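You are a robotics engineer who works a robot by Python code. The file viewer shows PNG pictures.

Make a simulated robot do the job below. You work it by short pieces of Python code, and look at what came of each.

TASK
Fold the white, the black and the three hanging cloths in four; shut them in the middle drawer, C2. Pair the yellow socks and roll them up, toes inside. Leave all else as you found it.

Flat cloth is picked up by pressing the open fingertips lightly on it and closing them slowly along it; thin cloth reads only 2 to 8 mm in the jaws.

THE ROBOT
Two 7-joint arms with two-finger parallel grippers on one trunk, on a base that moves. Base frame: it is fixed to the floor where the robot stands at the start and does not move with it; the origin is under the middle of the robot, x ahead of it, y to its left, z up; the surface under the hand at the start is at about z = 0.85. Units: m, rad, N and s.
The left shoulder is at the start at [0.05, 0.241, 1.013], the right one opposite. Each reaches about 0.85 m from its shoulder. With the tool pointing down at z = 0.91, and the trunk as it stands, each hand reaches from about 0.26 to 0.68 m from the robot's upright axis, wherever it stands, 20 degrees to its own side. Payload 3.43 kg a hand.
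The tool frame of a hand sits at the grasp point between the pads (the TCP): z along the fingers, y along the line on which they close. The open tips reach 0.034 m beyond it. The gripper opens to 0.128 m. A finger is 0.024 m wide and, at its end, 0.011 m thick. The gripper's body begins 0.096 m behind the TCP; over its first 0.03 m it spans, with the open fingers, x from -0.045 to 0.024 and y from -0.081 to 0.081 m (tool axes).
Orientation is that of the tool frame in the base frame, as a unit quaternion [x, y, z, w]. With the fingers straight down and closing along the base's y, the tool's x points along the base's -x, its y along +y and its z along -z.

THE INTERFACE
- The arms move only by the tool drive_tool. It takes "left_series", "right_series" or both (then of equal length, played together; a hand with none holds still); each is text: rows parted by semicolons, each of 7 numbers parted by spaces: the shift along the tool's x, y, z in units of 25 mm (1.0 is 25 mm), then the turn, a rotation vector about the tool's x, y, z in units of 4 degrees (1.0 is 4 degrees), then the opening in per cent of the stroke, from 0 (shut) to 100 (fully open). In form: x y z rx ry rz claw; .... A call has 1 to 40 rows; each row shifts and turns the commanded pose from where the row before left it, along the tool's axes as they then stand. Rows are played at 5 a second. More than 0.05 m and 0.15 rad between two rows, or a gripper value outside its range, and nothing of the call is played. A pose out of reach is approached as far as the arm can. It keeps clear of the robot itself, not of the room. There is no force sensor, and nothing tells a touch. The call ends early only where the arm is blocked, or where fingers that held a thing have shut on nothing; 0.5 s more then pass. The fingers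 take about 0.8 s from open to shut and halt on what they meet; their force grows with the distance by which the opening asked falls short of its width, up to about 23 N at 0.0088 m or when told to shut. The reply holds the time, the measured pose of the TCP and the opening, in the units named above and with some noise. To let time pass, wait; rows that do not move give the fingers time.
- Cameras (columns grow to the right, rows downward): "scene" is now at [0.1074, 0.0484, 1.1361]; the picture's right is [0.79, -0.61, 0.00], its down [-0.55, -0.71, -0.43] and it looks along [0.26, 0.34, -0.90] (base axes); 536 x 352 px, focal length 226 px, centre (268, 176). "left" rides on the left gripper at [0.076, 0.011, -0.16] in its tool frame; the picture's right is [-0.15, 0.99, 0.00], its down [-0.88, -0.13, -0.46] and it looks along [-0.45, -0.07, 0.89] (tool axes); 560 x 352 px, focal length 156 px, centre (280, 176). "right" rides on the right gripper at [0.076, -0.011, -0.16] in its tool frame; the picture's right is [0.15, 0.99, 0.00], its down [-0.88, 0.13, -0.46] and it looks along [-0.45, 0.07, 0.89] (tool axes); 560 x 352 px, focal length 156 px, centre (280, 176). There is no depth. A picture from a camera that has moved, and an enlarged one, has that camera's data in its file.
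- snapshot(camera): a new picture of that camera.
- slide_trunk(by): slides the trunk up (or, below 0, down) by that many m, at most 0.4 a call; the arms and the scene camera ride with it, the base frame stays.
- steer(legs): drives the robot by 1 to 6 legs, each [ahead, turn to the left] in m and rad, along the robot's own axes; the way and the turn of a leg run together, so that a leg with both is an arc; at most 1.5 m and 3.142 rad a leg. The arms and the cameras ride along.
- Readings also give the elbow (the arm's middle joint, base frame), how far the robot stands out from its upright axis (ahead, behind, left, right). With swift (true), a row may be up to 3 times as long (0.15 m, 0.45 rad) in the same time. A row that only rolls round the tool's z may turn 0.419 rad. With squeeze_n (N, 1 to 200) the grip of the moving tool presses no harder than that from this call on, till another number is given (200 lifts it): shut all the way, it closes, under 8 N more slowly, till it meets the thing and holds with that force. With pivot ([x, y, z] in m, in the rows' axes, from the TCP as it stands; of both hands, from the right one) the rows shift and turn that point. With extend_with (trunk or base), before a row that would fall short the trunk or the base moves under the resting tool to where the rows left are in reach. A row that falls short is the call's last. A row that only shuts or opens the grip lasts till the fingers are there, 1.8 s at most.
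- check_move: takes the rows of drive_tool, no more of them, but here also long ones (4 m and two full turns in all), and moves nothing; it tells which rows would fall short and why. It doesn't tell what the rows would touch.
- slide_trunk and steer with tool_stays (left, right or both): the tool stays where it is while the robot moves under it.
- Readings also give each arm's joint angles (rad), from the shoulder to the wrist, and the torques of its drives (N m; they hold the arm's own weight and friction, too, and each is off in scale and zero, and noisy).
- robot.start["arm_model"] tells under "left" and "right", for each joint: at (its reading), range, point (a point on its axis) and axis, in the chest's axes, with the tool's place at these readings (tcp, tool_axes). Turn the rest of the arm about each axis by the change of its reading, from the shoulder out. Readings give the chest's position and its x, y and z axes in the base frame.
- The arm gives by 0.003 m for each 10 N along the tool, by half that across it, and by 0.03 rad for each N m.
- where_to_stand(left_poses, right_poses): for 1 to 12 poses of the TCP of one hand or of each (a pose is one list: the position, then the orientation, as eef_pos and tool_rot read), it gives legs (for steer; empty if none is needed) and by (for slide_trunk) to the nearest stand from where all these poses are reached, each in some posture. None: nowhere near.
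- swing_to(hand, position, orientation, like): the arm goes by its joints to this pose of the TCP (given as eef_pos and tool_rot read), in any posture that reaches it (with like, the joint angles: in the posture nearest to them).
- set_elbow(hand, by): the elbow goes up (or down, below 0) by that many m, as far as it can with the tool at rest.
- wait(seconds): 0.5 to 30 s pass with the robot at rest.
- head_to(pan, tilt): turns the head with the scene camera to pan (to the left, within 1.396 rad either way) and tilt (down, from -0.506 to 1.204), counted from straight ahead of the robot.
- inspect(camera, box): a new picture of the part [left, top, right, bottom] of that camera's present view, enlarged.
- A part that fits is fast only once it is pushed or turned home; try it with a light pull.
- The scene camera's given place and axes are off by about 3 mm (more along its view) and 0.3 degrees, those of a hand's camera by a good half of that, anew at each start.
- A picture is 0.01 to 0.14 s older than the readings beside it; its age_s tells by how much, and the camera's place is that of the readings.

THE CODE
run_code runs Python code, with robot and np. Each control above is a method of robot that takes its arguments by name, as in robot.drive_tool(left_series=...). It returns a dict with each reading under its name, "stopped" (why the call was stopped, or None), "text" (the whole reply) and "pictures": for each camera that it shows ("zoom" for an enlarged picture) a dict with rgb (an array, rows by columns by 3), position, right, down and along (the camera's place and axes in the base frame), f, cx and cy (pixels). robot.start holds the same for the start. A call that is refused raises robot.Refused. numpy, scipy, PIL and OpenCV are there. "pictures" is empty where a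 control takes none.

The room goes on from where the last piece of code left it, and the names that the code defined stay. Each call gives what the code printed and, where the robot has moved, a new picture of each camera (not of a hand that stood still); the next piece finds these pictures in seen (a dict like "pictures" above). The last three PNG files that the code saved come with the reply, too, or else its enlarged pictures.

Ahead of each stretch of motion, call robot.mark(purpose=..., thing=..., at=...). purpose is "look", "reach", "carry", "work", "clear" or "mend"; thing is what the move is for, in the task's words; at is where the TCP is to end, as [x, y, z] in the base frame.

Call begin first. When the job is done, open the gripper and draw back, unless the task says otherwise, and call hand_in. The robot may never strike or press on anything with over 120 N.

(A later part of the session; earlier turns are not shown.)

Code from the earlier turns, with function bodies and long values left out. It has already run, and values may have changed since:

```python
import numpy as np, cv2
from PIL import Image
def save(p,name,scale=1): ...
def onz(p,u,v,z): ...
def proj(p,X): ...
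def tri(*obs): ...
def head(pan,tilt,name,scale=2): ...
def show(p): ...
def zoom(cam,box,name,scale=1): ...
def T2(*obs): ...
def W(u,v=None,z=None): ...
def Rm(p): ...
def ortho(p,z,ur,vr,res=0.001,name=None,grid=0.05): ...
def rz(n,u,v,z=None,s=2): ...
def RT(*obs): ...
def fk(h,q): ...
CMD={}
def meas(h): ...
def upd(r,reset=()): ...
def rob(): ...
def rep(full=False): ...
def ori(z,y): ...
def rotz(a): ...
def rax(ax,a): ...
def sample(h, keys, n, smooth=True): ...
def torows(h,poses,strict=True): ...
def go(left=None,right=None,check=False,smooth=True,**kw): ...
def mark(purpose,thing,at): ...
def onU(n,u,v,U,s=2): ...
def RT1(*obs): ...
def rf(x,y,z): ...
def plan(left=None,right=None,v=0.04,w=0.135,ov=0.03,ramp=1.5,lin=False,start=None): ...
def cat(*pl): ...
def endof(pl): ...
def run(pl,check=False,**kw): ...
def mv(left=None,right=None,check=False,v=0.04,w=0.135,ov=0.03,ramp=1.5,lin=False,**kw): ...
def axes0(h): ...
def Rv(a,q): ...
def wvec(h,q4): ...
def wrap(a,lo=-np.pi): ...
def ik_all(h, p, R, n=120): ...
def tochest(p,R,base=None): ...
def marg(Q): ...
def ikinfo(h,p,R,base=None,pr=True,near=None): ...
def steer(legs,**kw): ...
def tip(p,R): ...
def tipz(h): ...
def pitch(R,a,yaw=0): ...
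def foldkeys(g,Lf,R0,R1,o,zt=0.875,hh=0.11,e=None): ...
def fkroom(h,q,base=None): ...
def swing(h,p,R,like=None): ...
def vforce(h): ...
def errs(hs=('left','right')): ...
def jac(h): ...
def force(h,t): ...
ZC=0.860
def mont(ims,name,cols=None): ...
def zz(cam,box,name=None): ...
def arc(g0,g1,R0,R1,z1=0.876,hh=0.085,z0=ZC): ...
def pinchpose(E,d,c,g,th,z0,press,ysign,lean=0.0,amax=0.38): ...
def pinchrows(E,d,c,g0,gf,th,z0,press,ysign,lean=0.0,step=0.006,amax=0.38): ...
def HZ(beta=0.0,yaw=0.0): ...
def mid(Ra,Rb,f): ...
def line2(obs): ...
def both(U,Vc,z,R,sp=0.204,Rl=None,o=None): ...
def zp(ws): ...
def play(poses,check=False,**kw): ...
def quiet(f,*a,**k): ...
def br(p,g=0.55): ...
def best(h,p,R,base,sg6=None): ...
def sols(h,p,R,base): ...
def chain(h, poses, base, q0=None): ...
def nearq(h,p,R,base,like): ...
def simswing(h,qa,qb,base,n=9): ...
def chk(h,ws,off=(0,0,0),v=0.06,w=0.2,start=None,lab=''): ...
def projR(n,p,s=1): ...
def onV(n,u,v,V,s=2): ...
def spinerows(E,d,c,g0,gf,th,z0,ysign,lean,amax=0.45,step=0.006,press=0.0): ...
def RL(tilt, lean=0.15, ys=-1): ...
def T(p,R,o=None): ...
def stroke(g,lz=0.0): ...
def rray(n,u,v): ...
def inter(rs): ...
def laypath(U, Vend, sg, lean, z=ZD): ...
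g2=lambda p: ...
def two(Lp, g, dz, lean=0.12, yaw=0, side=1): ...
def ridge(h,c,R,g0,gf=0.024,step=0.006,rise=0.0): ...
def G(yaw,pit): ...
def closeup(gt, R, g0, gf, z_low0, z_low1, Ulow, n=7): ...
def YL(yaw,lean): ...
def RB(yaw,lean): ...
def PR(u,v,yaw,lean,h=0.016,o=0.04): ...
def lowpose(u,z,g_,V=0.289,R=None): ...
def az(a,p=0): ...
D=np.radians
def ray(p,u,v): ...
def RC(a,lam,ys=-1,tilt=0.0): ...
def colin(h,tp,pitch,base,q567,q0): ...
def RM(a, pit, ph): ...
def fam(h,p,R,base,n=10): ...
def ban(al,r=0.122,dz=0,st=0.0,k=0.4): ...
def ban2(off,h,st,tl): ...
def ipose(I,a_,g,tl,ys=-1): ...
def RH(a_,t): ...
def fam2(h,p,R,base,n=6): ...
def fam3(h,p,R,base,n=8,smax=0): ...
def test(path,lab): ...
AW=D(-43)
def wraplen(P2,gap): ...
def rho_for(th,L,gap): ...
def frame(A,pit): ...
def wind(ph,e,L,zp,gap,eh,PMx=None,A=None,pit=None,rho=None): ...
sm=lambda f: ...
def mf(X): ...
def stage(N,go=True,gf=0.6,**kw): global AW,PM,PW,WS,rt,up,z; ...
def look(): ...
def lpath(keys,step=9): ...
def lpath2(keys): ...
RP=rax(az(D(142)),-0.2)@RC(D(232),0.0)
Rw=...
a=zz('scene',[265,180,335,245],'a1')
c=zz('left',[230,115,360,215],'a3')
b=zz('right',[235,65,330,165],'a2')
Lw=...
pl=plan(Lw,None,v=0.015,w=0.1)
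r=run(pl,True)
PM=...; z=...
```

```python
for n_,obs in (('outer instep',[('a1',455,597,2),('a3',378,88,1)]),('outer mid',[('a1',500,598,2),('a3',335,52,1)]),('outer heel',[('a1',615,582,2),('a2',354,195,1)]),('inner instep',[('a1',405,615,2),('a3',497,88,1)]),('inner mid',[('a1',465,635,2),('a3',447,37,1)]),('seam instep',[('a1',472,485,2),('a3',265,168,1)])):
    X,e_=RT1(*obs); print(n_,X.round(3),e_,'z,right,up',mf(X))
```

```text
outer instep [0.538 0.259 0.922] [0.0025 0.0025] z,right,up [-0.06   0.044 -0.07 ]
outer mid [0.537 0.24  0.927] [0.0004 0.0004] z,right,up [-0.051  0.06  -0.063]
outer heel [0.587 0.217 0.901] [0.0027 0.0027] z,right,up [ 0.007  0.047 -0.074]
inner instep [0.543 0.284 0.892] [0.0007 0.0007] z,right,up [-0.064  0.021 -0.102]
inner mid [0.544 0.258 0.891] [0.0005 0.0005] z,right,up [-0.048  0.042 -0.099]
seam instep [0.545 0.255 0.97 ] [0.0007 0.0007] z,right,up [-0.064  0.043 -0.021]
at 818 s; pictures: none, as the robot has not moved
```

```python
P0=PM.copy(); rt0=az(AW-np.pi/2)
def K(s,zz_,pit,ph): return T((*(P0+s*rt0)[:2],zz_),RM(AW,pit,D(ph)),0.01)
Lw=[K(0.03,0.957,0.25,398),K(0.078,0.928,0.31,390),K(0.118,0.902,0.41,398)]
pl=plan(Lw,None,v=0.015,w=0.1,ramp=1); r=run(pl,True)
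if 'every' in r['text']:
    mark('carry','yellow socks',Lw[-1][0]); run(pl); errs(['left'])
    PM=tipz('left'); PW=0.41; z,rt,up=frame(AW,PW); look()
```

```text
13 rows: every row is in reach
   left tip [0.5525 0.1548 0.9016] err [ 0.1  0.7 -0.4] rot [ 0.004 -0.001  0.002] gap 0.01 tau [9.2, 0.5, 6.45, 1.95, -0.52, 0.88, -0.06]
at 821 s; pictures: scene, left, m.png, m2.png
```

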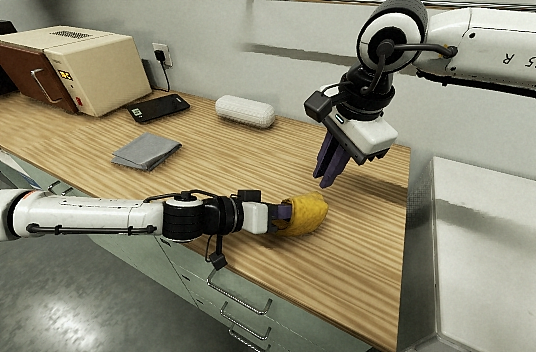

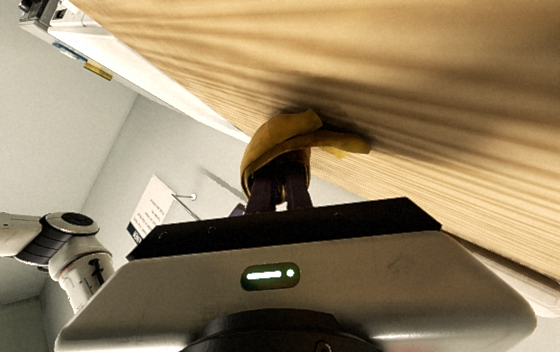

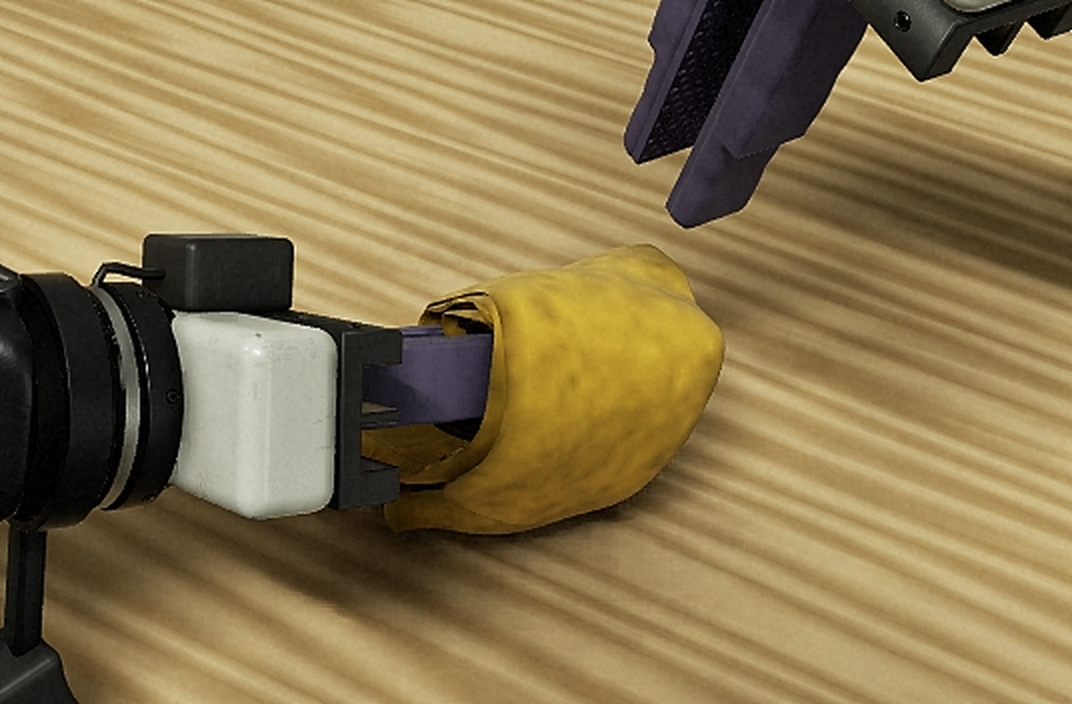

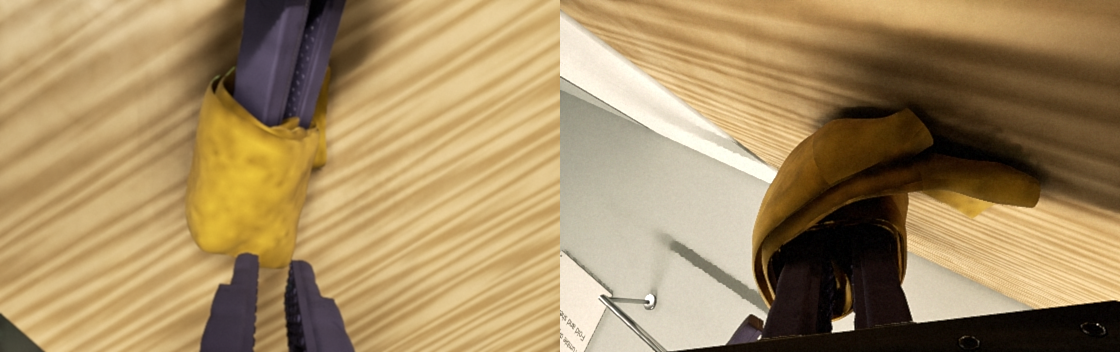

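```python
Lw=[K(0.123,0.893,0.37,400)]
pl=plan(Lw,None,v=0.006,w=0.03,ramp=1); r=run(pl,True)
if 'every' in r['text']:
    run(pl); errs(['left'])
    PM=tipz('left'); PW=0.37; z,rt,up=frame(AW,PW)
    a=zz('scene',[265,180,345,250],'a1'); save(a,'m',2); c=zz('left',[230,90,390,215],'a3'); save(c,'m2',2); b=zz('right',[225,65,330,175],'a2'); save(b,'m3',2)
    for n_ in ('a1','a2','a3'):
        print(n_,[projR(n_,PM+t_*z,2).tolist() for t_ in (0.03,0,-0.042,-0.065)])
```

```text
3 rows: every row is in reach
   left tip [0.5497 0.1502 0.8928] err [ 0.5  0.2 -0.2] rot [ 0.003 -0.001 -0.002] gap 0.01 tau [8.37, 1.23, 6.51, 2.53, -0.46, 0.9, -0.04]
a1 [[648.9, 307.8], [553.1, 319.4], [408.5, 337.0], [323.6, 347.3]]
a2 [[497.2, 501.1], [513.8, 413.6], [541.9, 265.0], [560.4, 166.7]]
a3 [[390.8, 357.3], [390.8, 399.0], [390.9, 479.5], [391.0, 540.7]]
at 822 s; pictures: scene, left, m.png, m2.png, m3.png
```

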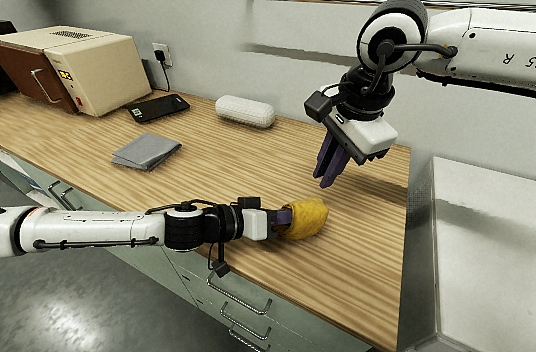

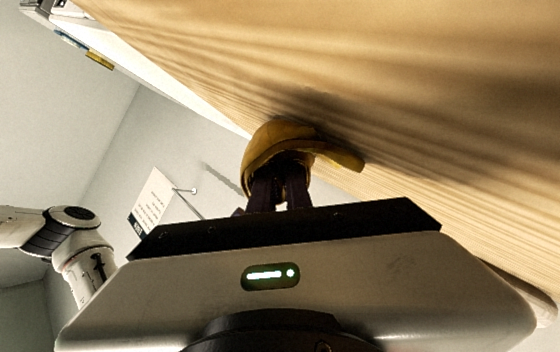

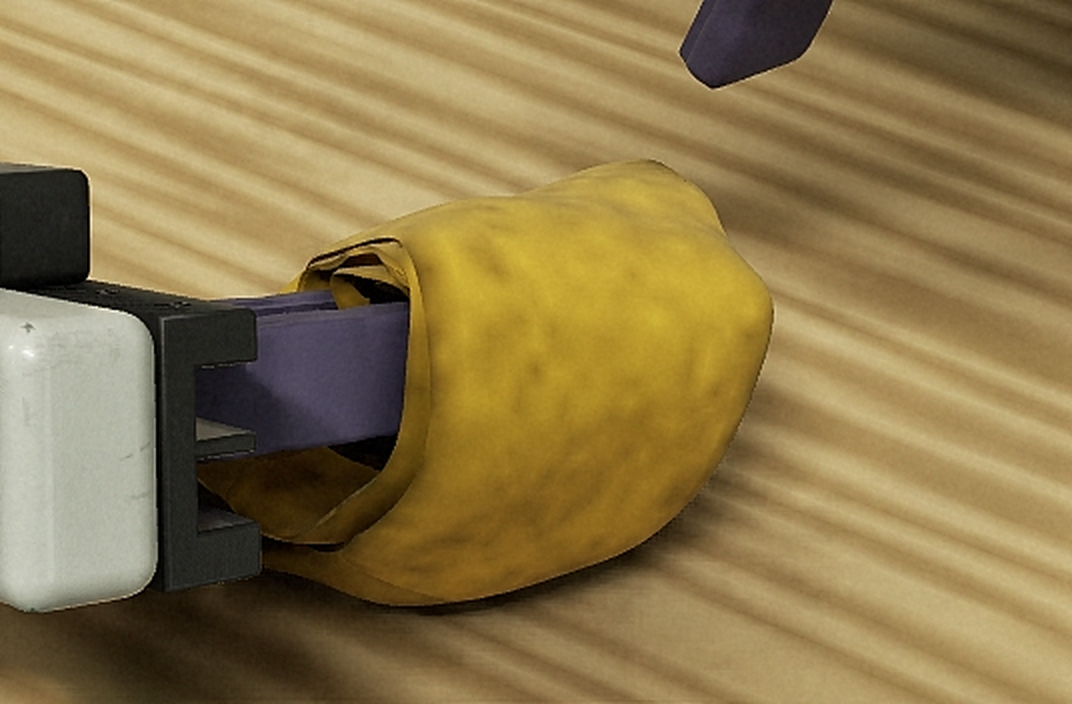

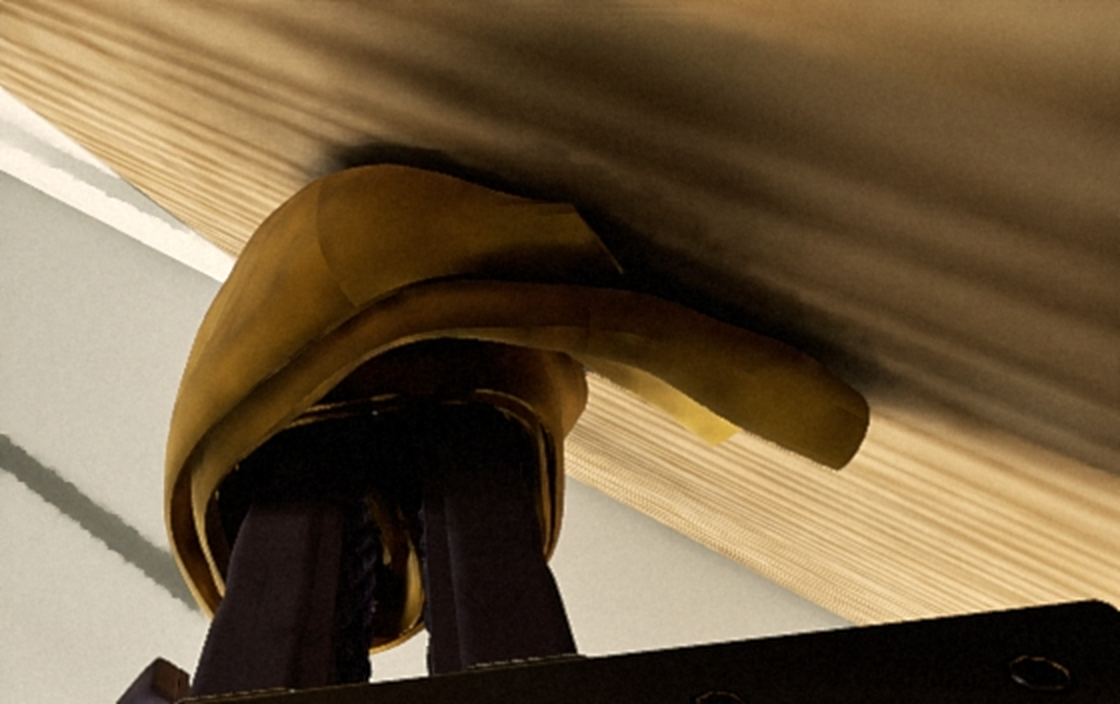

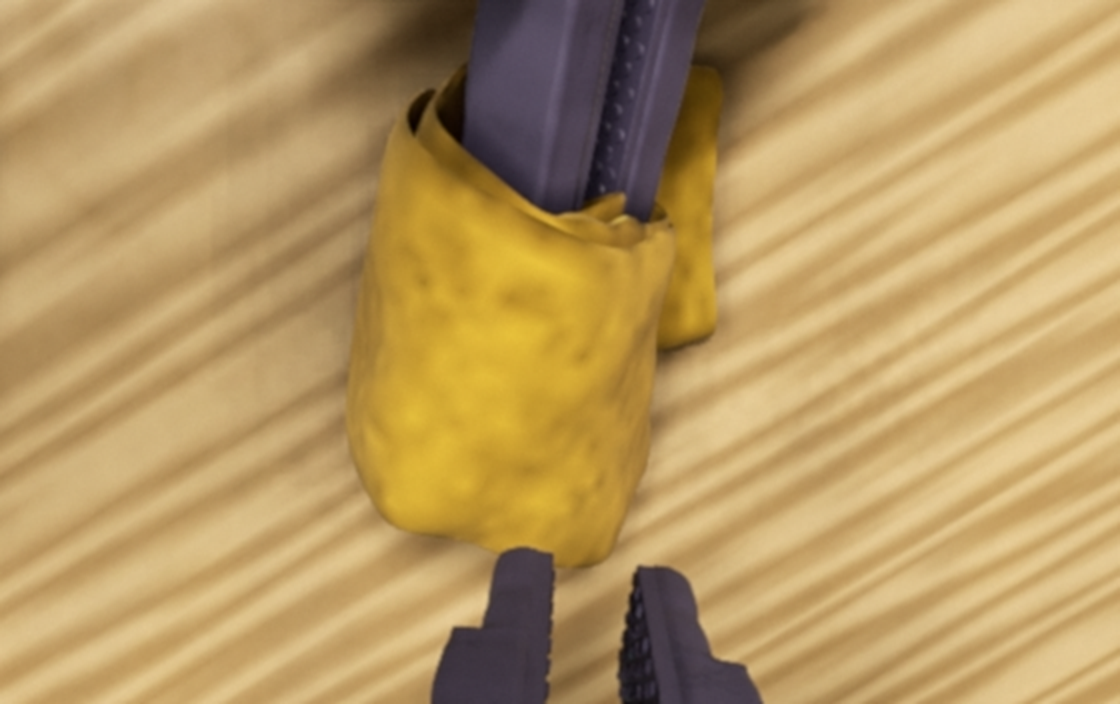

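```python
zh=az(AW); 
def hf(X): v=np.array(X)-PM; return np.round([v@zh,v@rt,X[2]-ZC],3)
for n_,obs in (('inner instep',[('a2',715,70,2),('a3',840,470,2)]),('inner heel',[('a2',705,338,2),('a3',715,443,2)]),('end R',[('a1',770,305,2),('a2',400,525,2)]),('end L',[('a1',660,162,2),('a2',605,560,2)]),('top instep',[('a1',400,240,2),('a2',625,250,2)])):
    X,e_=RT1(*obs); print(n_,X.round(3),e_,'along,right,height',hf(X))
for zz_ in (0.863,0.868): print('outer end',hf(rz('a3',622,272,zz_,2)),hf(rz('a3',572,205,zz_,2)))
```

```text
inner instep [0.507 0.242 0.873] [0.0002 0.0002] along,right,height [-0.09  -0.046  0.013]
inner heel [0.569 0.214 0.866] [0.0024 0.0024] along,right,height [-0.024 -0.062  0.006]
end R [0.552 0.108 0.919] [0.0024 0.0024] along,right,height [0.028 0.032 0.059]
end L [0.6   0.147 0.899] [0.0047 0.0047] along,right,height [ 0.042 -0.028  0.039]
top instep [0.522 0.184 0.934] [0.0047 0.0047] along,right,height [-0.043 -0.01   0.074]
outer end [-0.078 -0.006  0.003] [-0.09   0.009  0.003]
outer end [-0.094 -0.     0.008] [-0.105  0.013  0.008]
at 822 s; pictures: none, as the robot has not moved
```

```python
zh_=-up; RPs=np.stack([-z,np.cross(zh_,-z),zh_],1)
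def PP(u_,zt=0.018,o=0.012): return T(PM+zt*z+0.002*rt+u_*up,RPs,o)
pl=plan(None,[PP(0.06),PP(0.03),PP(0.004)],v=0.012,w=0.08); r=run(pl,True)
if 'every' in r['text']:
    mark('work','yellow socks',PP(0)[0]); run(pl); errs()
    a=zz('scene',[265,175,355,250],'a1'); save(a,'m',2); c=zz('left',[210,90,390,215],'a3'); b=zz('right',[215,85,345,195],'a2'); mont([b['rgb'],c['rgb']],'m2',2)
```

```text
12 rows: every row is in reach
   left tip [0.5485 0.152  0.891 ] err [-0.8  1.8 -1.8] rot [0.007 0.004 0.   ] gap 0.0096 tau [9.73, -0.92, 8.3, 2.92, -0.87, 1.26, -0.02]
   right tip [0.5644 0.1358 0.8907] err [ 1.2 -1.5  0.8] rot [-0.002 -0.008 -0.002] gap 0.0122 tau [14.39, -4.24, 9.87, 2.91, 1.17, -0.42, -0.13]
at 825 s; pictures: scene, right, m.png, m2.png
```

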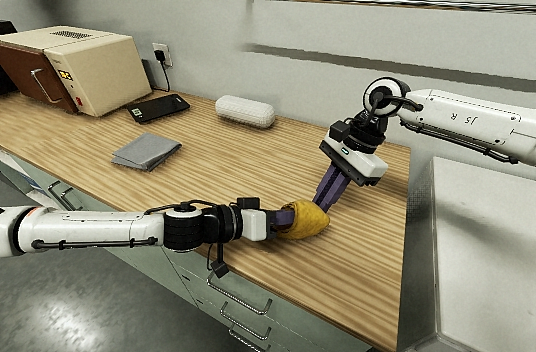

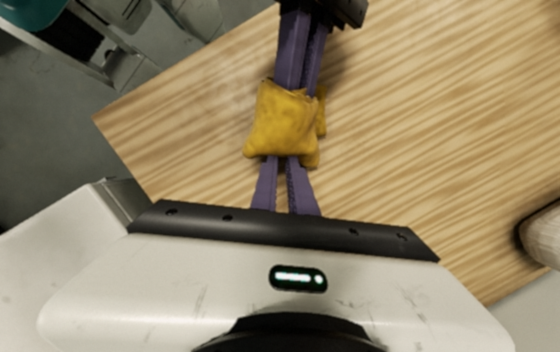

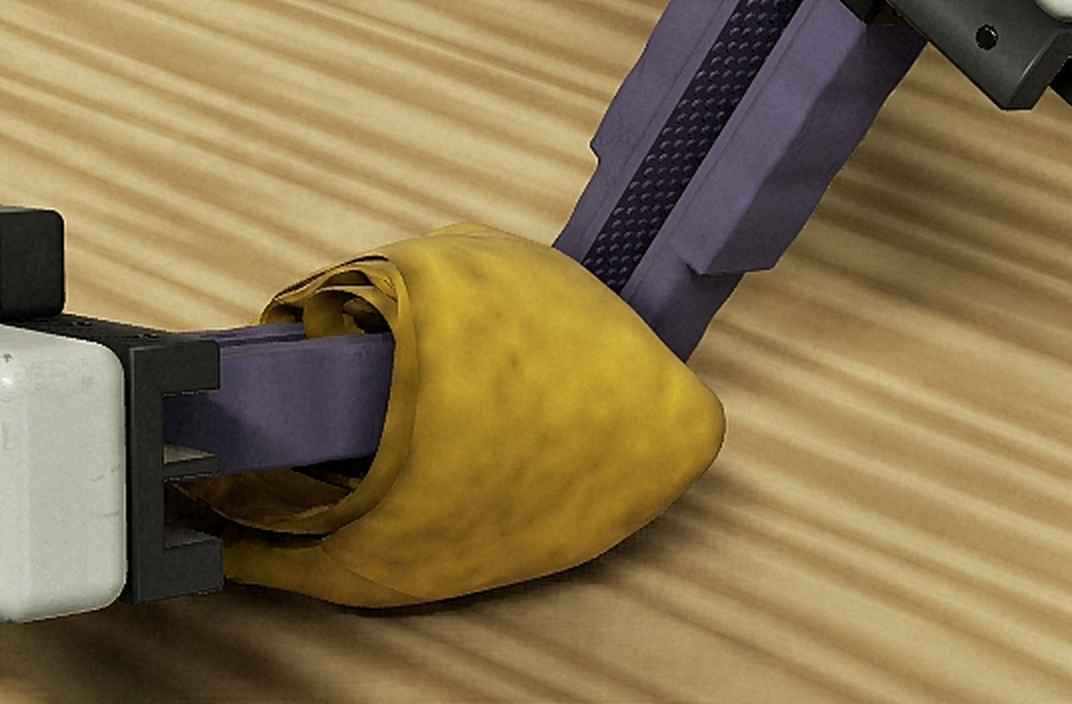

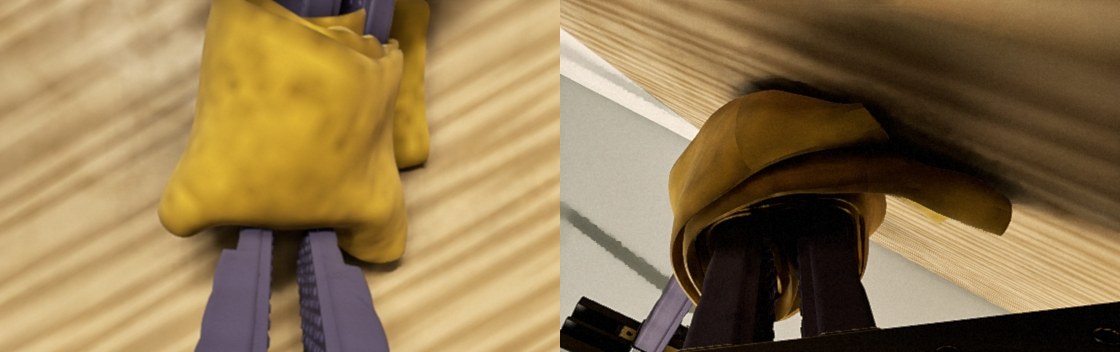

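```python
RLm=CMD['left'][1]; PM0=CMD['left'][0]+0.034*RLm[:,2]
def LWd(s,o=0.010): return T(PM0-s*RLm[:,2],RLm,o)
pl=plan([LWd(0.006)],[PP(-0.013)],v=0.005,ramp=1); r=run(pl,True)
if 'every' in r['text']:
    run(pl); errs()
    a=zz('scene',[265,175,355,250],'a1'); save(a,'m',2); c=zz('left',[210,90,390,215],'a3'); b=zz('right',[215,85,345,195],'a2'); mont([b['rgb'],c['rgb']],'m2',2)
```

```text
5 rows: every row is in reach
   left tip [0.5454 0.1537 0.8944] err [ 0.5  0.2 -0.7] rot [ 0.003  0.001 -0.003] gap 0.01 tau [8.86, 0.37, 7.07, 2.59, -0.62, 1.05, -0.02]
   right tip [0.5577 0.1404 0.8747] err [-0.4 -0.7  0.6] rot [-0.002 -0.004  0.   ] gap 0.0124 tau [15.34, -1.73, 10.42, 2.2, 0.54, -0.13, -0.14]
at 826 s; pictures: scene, right, left, m.png, m2.png
```

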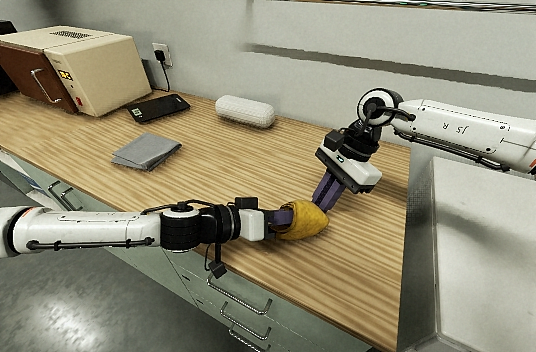

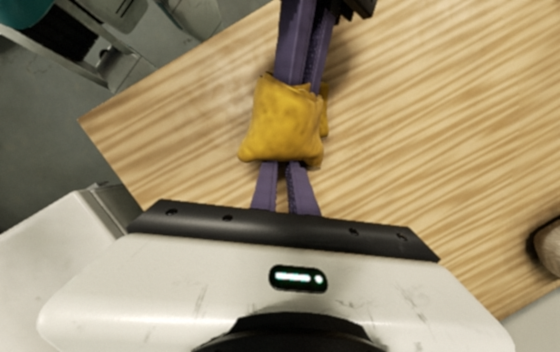

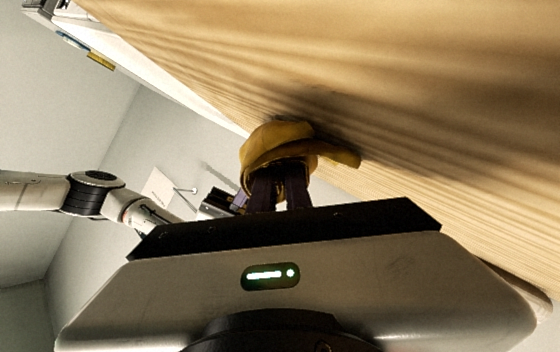

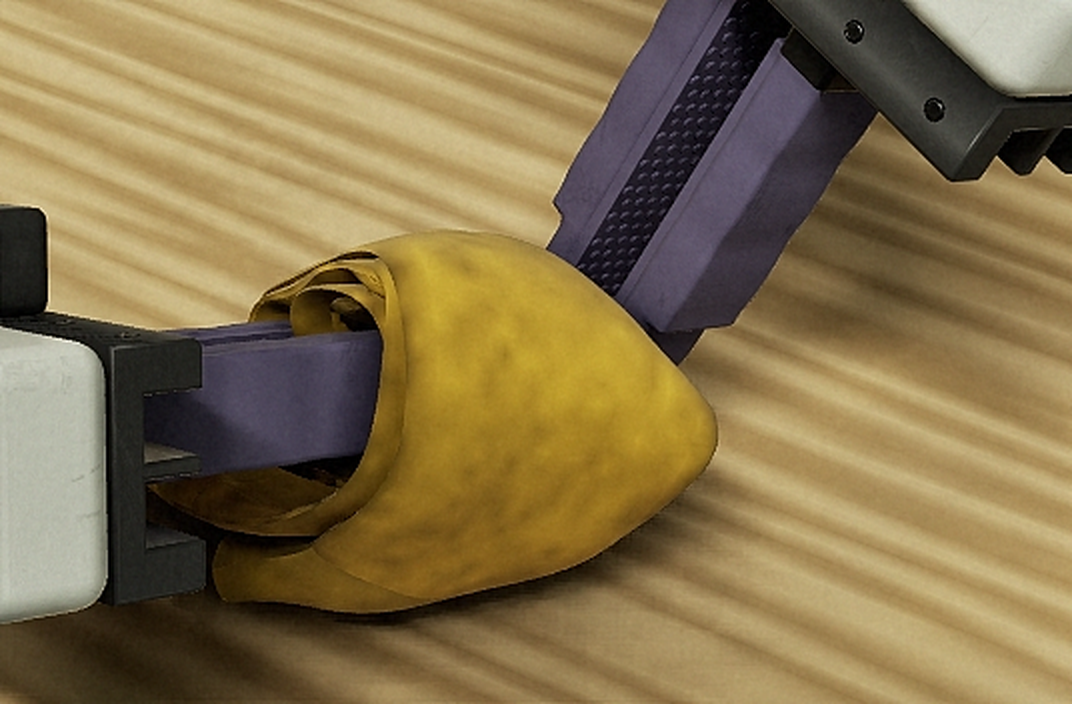

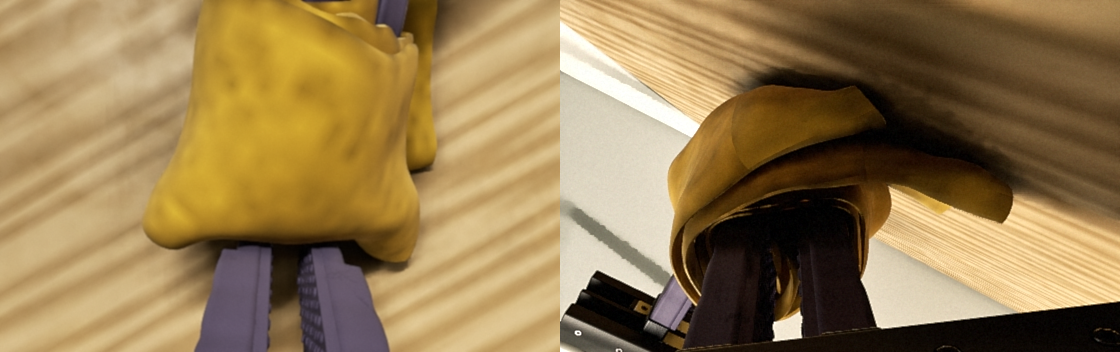

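```python
PM=CMD['left'][0]+0.034*RLm[:,2]
def PS(zt,u_,r_=0.0085,o=0.019): return T(PM+zt*z+r_*rt+u_*up,RPs,o)
ws=[PS(0.032,0.005,0.002,0.014),PS(0.028,0.055,0.003),PS(-0.04,0.068,0.006),PS(-0.086,0.05),PS(-0.088,0.028)]
pl=plan(None,ws,v=0.018); r=run(pl,True)
if 'every' in r['text']:
    mark('mend','yellow socks',PS(-0.088,0.016)[0]); run(pl); errs()
    a=zz('scene',[255,175,345,250],'a1'); save(a,'m',2); c=zz('left',[210,90,390,215],'a3'); b=zz('right',[215,95,355,215],'a2'); mont([b['rgb'],c['rgb']],'m2',2)
```

```text
14 rows: every row is in reach
   left tip [0.5454 0.1536 0.8944] err [ 0.5  0.1 -0.8] rot [ 0.003 -0.001 -0.002] gap 0.01 tau [8.9, 1.35, 6.47, 2.87, -0.48, 0.81, -0.03]
   right tip [0.4822 0.1914 0.9537] err [-1.   0.3  0.6] rot [ 0.    -0.005 -0.   ] gap 0.0192 tau [15.53, -0.74, 10.69, 0.67, 0.29, -0.2, -0.07]
at 829 s; pictures: scene, right, m.png, m2.png
```

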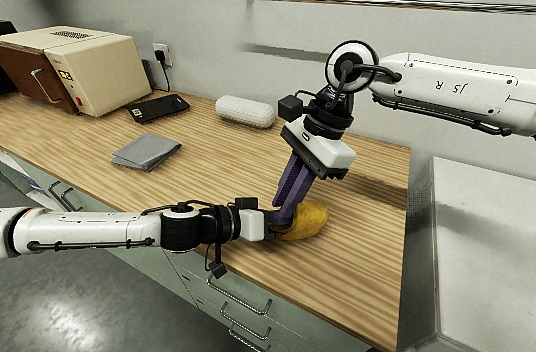

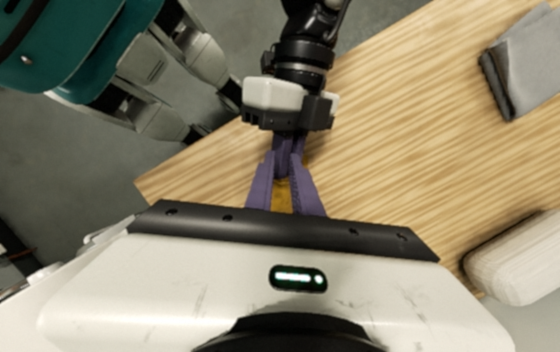

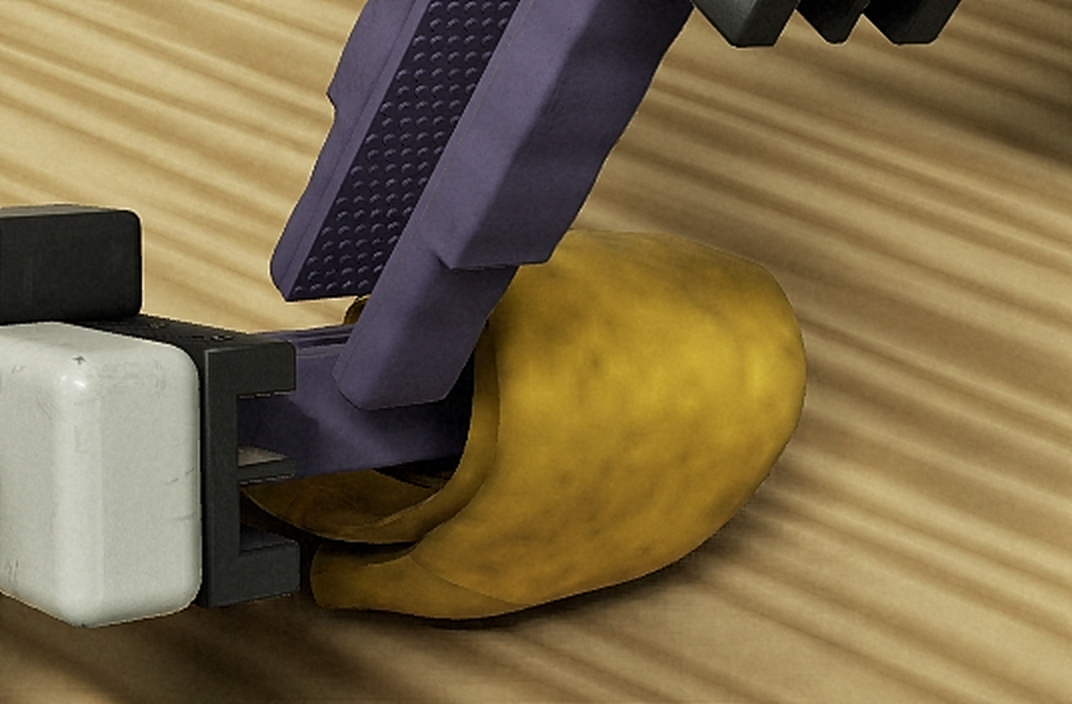

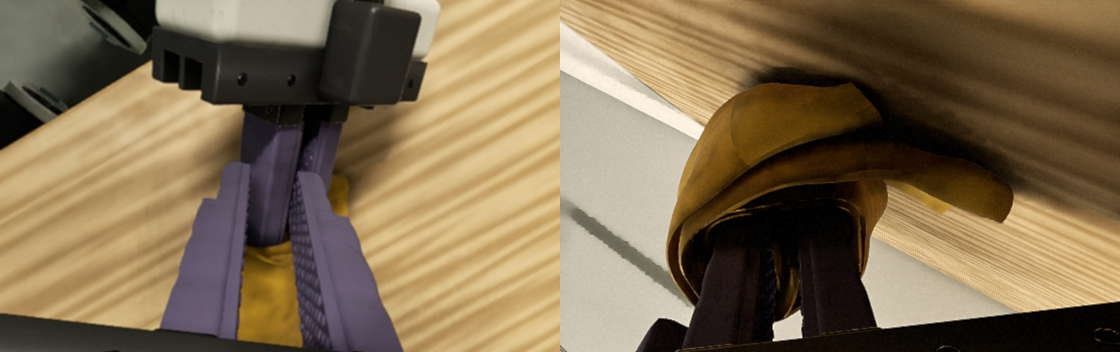

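```python
PM0=PM.copy()
pl=cat(plan(None,[PS(-0.086,0.0175)],v=0.006,ramp=1)) if False else plan(None,[PS(-0.086,0.0175)],v=0.006,ramp=1)
r=run(pl,True)
if 'every' in r['text']:
    run(pl); errs()
    pl=plan([LWd(0.035)],None,v=0.007,ramp=1); r=run(pl,True)
    if 'every' in r['text']:
        mark('work','yellow socks',LWd(0.1)[0]); run(pl); errs()
    a=zz('scene',[245,175,345,255],'a1'); save(a,'m',2); c=zz('left',[210,90,390,215],'a3'); b=zz('right',[215,95,355,215],'a2'); mont([b['rgb'],c['rgb']],'m2',2)
```

```text
3 rows: every row is in reach
   left tip [0.5454 0.1537 0.8944] err [ 0.5  0.2 -0.8] rot [ 0.003 -0.001 -0.002] gap 0.01 tau [8.69, 1.18, 6.47, 2.79, -0.46, 0.78, -0.04]
   right tip [0.4808 0.1925 0.9429] err [-0.8  0.2  0.3] rot [ 0.    -0.005 -0.   ] gap 0.0192 tau [14.92, -1.64, 10.53, 0.58, 0.26, -0.28, -0.15]
6 rows: every row is in reach
   left tip [0.5199 0.1733 0.9075] err [ 0.8 -0.4 -0.2] rot [ 0.005 -0.001 -0.001] gap 0.01 tau [7.82, 1.61, 6.27, 2.99, -0.47, 0.84, -0.05]
   right tip [0.4805 0.1928 0.9435] err [-1.   0.4  0.9] rot [ 0.001 -0.003 -0.   ] gap 0.0194 tau [15.18, 0.04, 9.69, 0.01, -0.05, 0.15, -0.19]
at 832 s; pictures: scene, right, left, m.png, m2.png
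```

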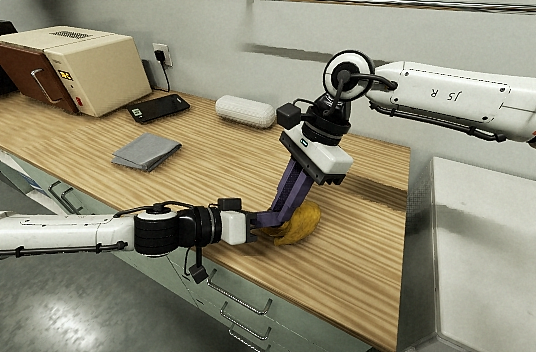

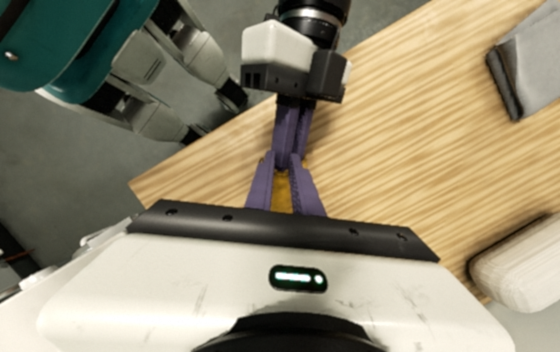

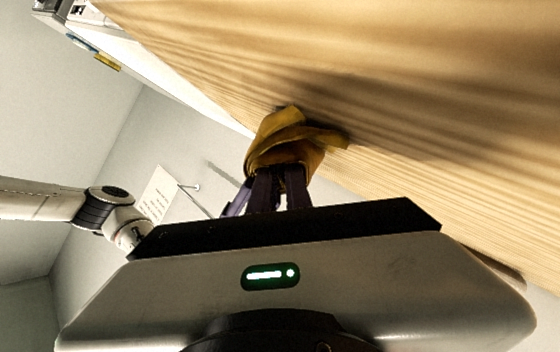

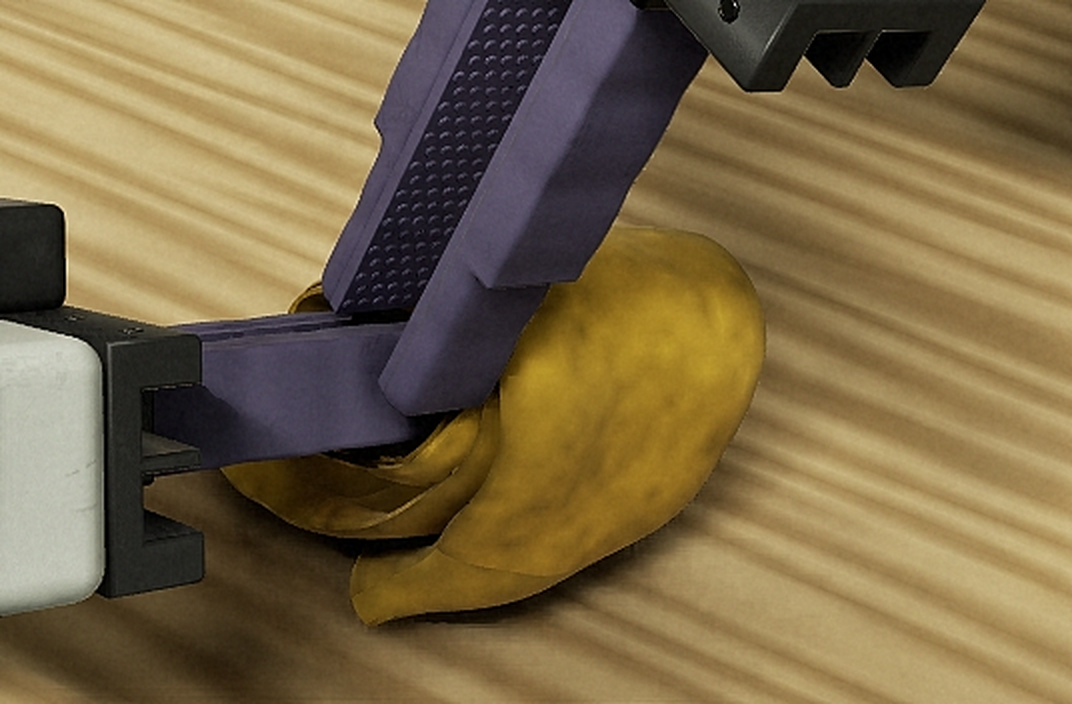

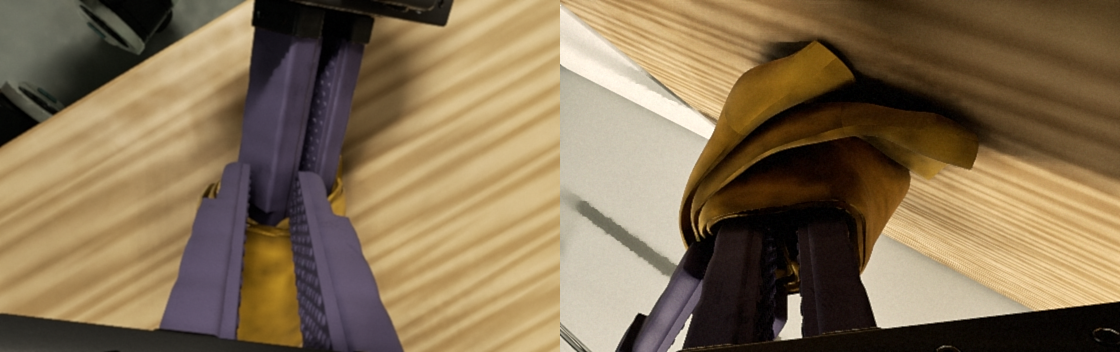

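```python
pm,Rm_=meas('left'); tp_=tipz('left')
c=zz('left',[225,95,365,215],'a3'); save(c,'m2',2)
for zt in (0,-0.02,-0.03,-0.042,-0.05,-0.06,-0.07): print(zt,projR('a3',tp_+Rm_@[0.0135,0,zt],2))
b=zz('right',[235,135,335,215],'a2'); save(b,'m3',2)
```

```text
0 [463.2 329.1]
-0.02 [462.3 360.6]
-0.03 [461.8 378.8]
-0.042 [461.1 403.2]
-0.05 [460.6 421.3]
-0.06 [459.8 446.4]
-0.07 [459.  474.7]
at 832 s; pictures: m2.png, m3.png
```

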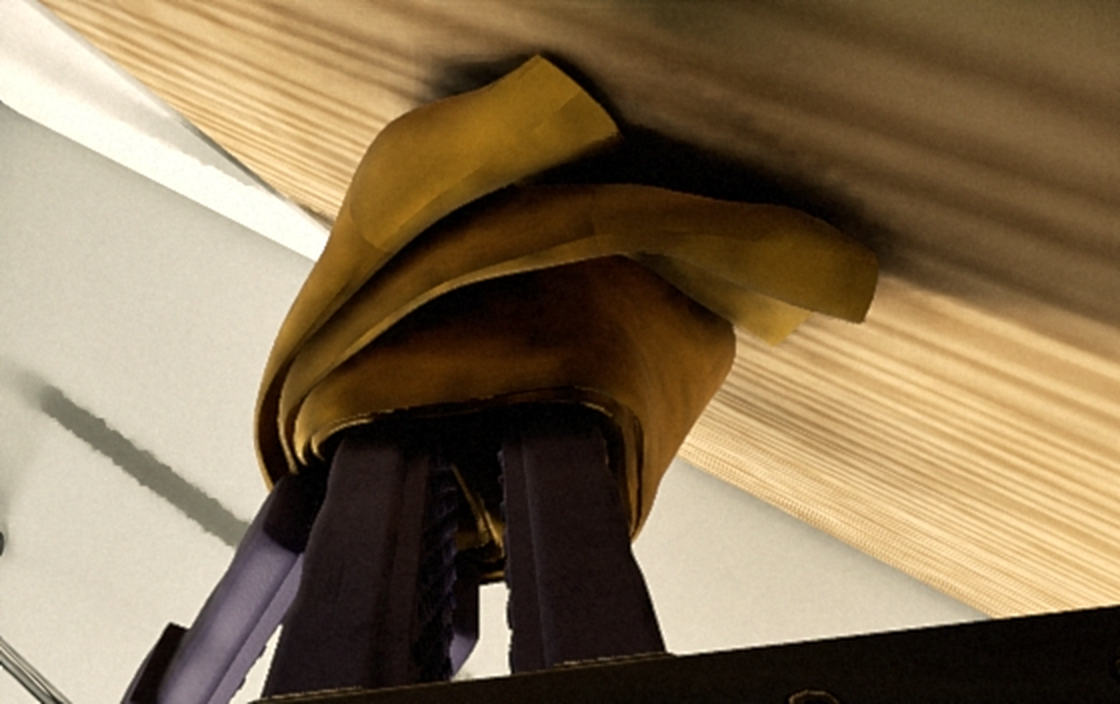

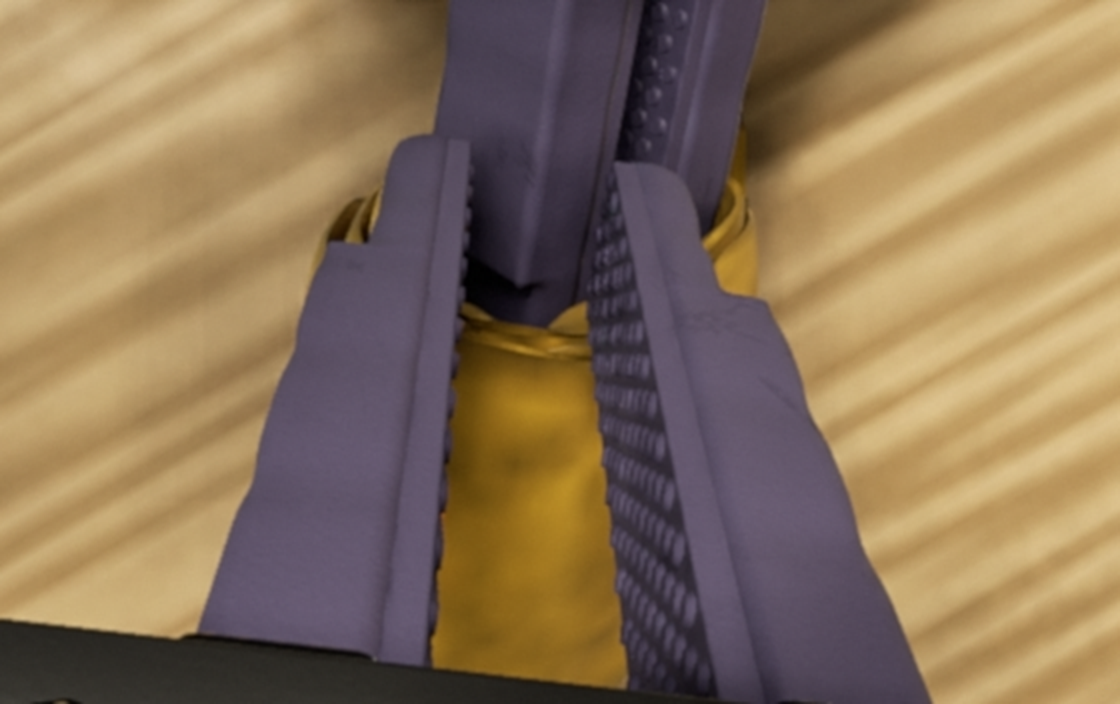

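```python
PM1=CMD['left'][0]+0.034*RLm[:,2]; zr0=-0.051
def SW(s,h,u_):
    t_=PM1-s*np.cos(PW)*zh; t_[2]=ZC+h
    return T(t_,RLm,0.010),T(t_+(zr0+s)*z+0.0075*rt+u_*up,RPs,0.019)
ws=[SW(0.012,0.038,0.0175),SW(0.024,0.037,0.016),SW(0.034,0.038,0.0135)]
pl=plan([w[0] for w in ws],[w[1] for w in ws],v=0.006,ramp=1); r=run(pl,True)
if 'every' in r['text']:
    run(pl); errs()
    a=zz('scene',[245,180,345,260],'a1'); save(a,'m',2); c=zz('left',[215,95,375,215],'a3'); b=zz('right',[225,125,345,215],'a2'); mont([b['rgb'],c['rgb']],'m2',2)
```

```text
7 rows: every row is in reach
   left tip [0.4947 0.1929 0.8959] err [ 0.6 -0.2 -1.9] rot [ 0.006  0.003 -0.002] gap 0.01 tau [8.67, 2.94, 6.9, 3.42, -0.47, 1.38, -0.07]
   right tip [0.4805 0.1942 0.9185] err [-0.6  0.2  1.8] rot [ 0.003 -0.004 -0.001] gap 0.0192 tau [14.62, -0.52, 8.31, 0.33, -0.24, 0.49, -0.14]
at 834 s; pictures: scene, right, left, m.png, m2.png
```

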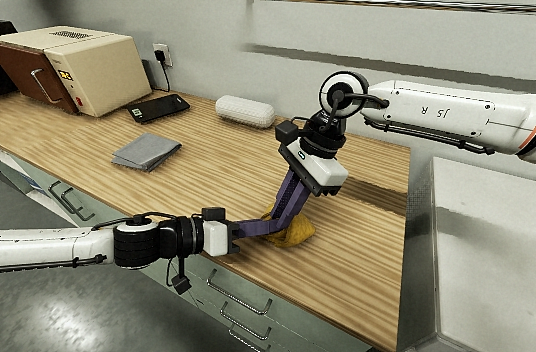

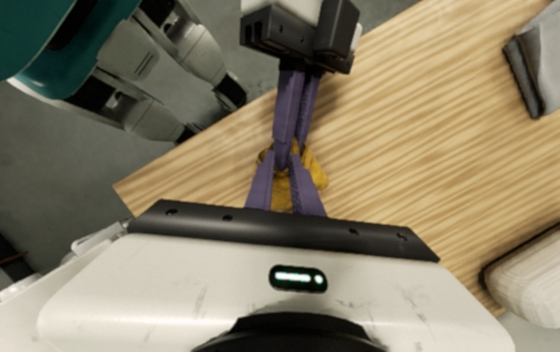

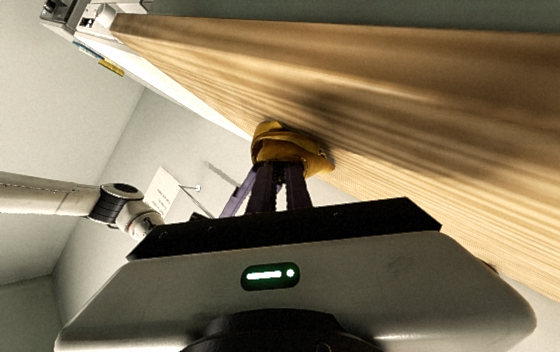

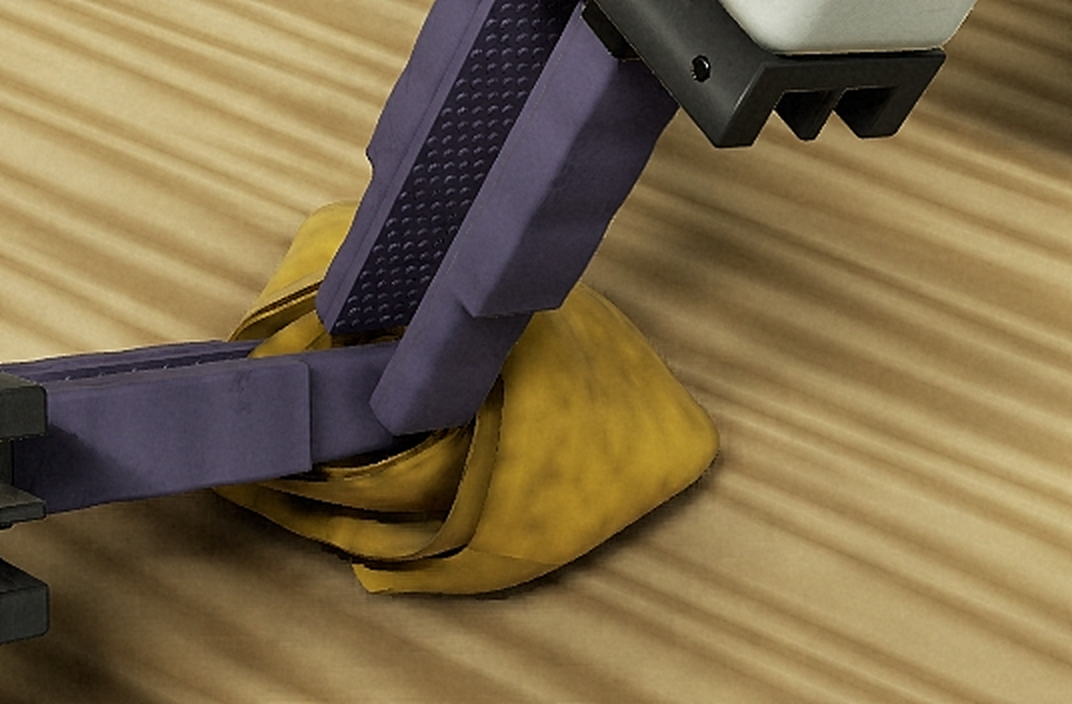

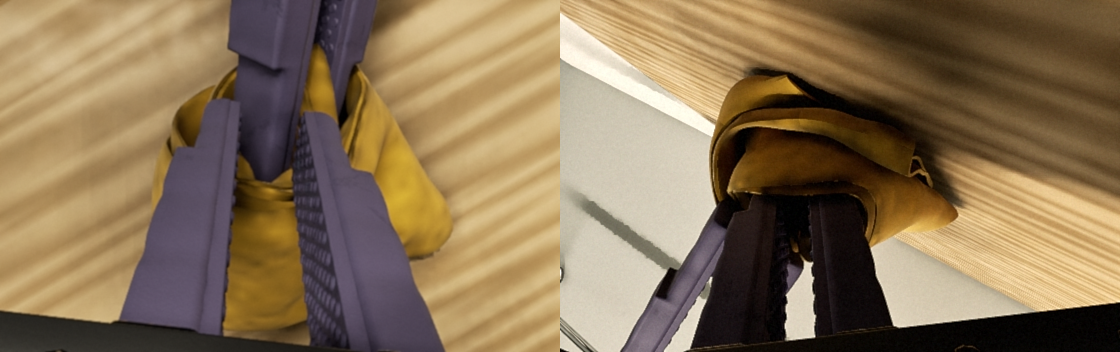

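```python
b=zz('right',[250,120,330,190],'a2'); save(b,'m',2); c=zz('left',[245,130,325,205],'a3'); 
im=c['rgb'].astype(float); im=np.clip(255*(im/255)**0.55,0,255).astype(np.uint8); Image.fromarray(im).resize((1120,704)).save('m2.png')
tp_=tipz('left')
for zt in (0,-0.02,-0.042,-0.06): print(zt,projR('a2',tp_+Rm_@[-0.012,0,zt],2))
```

```text
0 [547.8 524.9]
-0.02 [573.4 393.6]
-0.042 [604.1 235.7]
-0.06 [631.6  94.4]
at 834 s; pictures: m.png, m2.png
```

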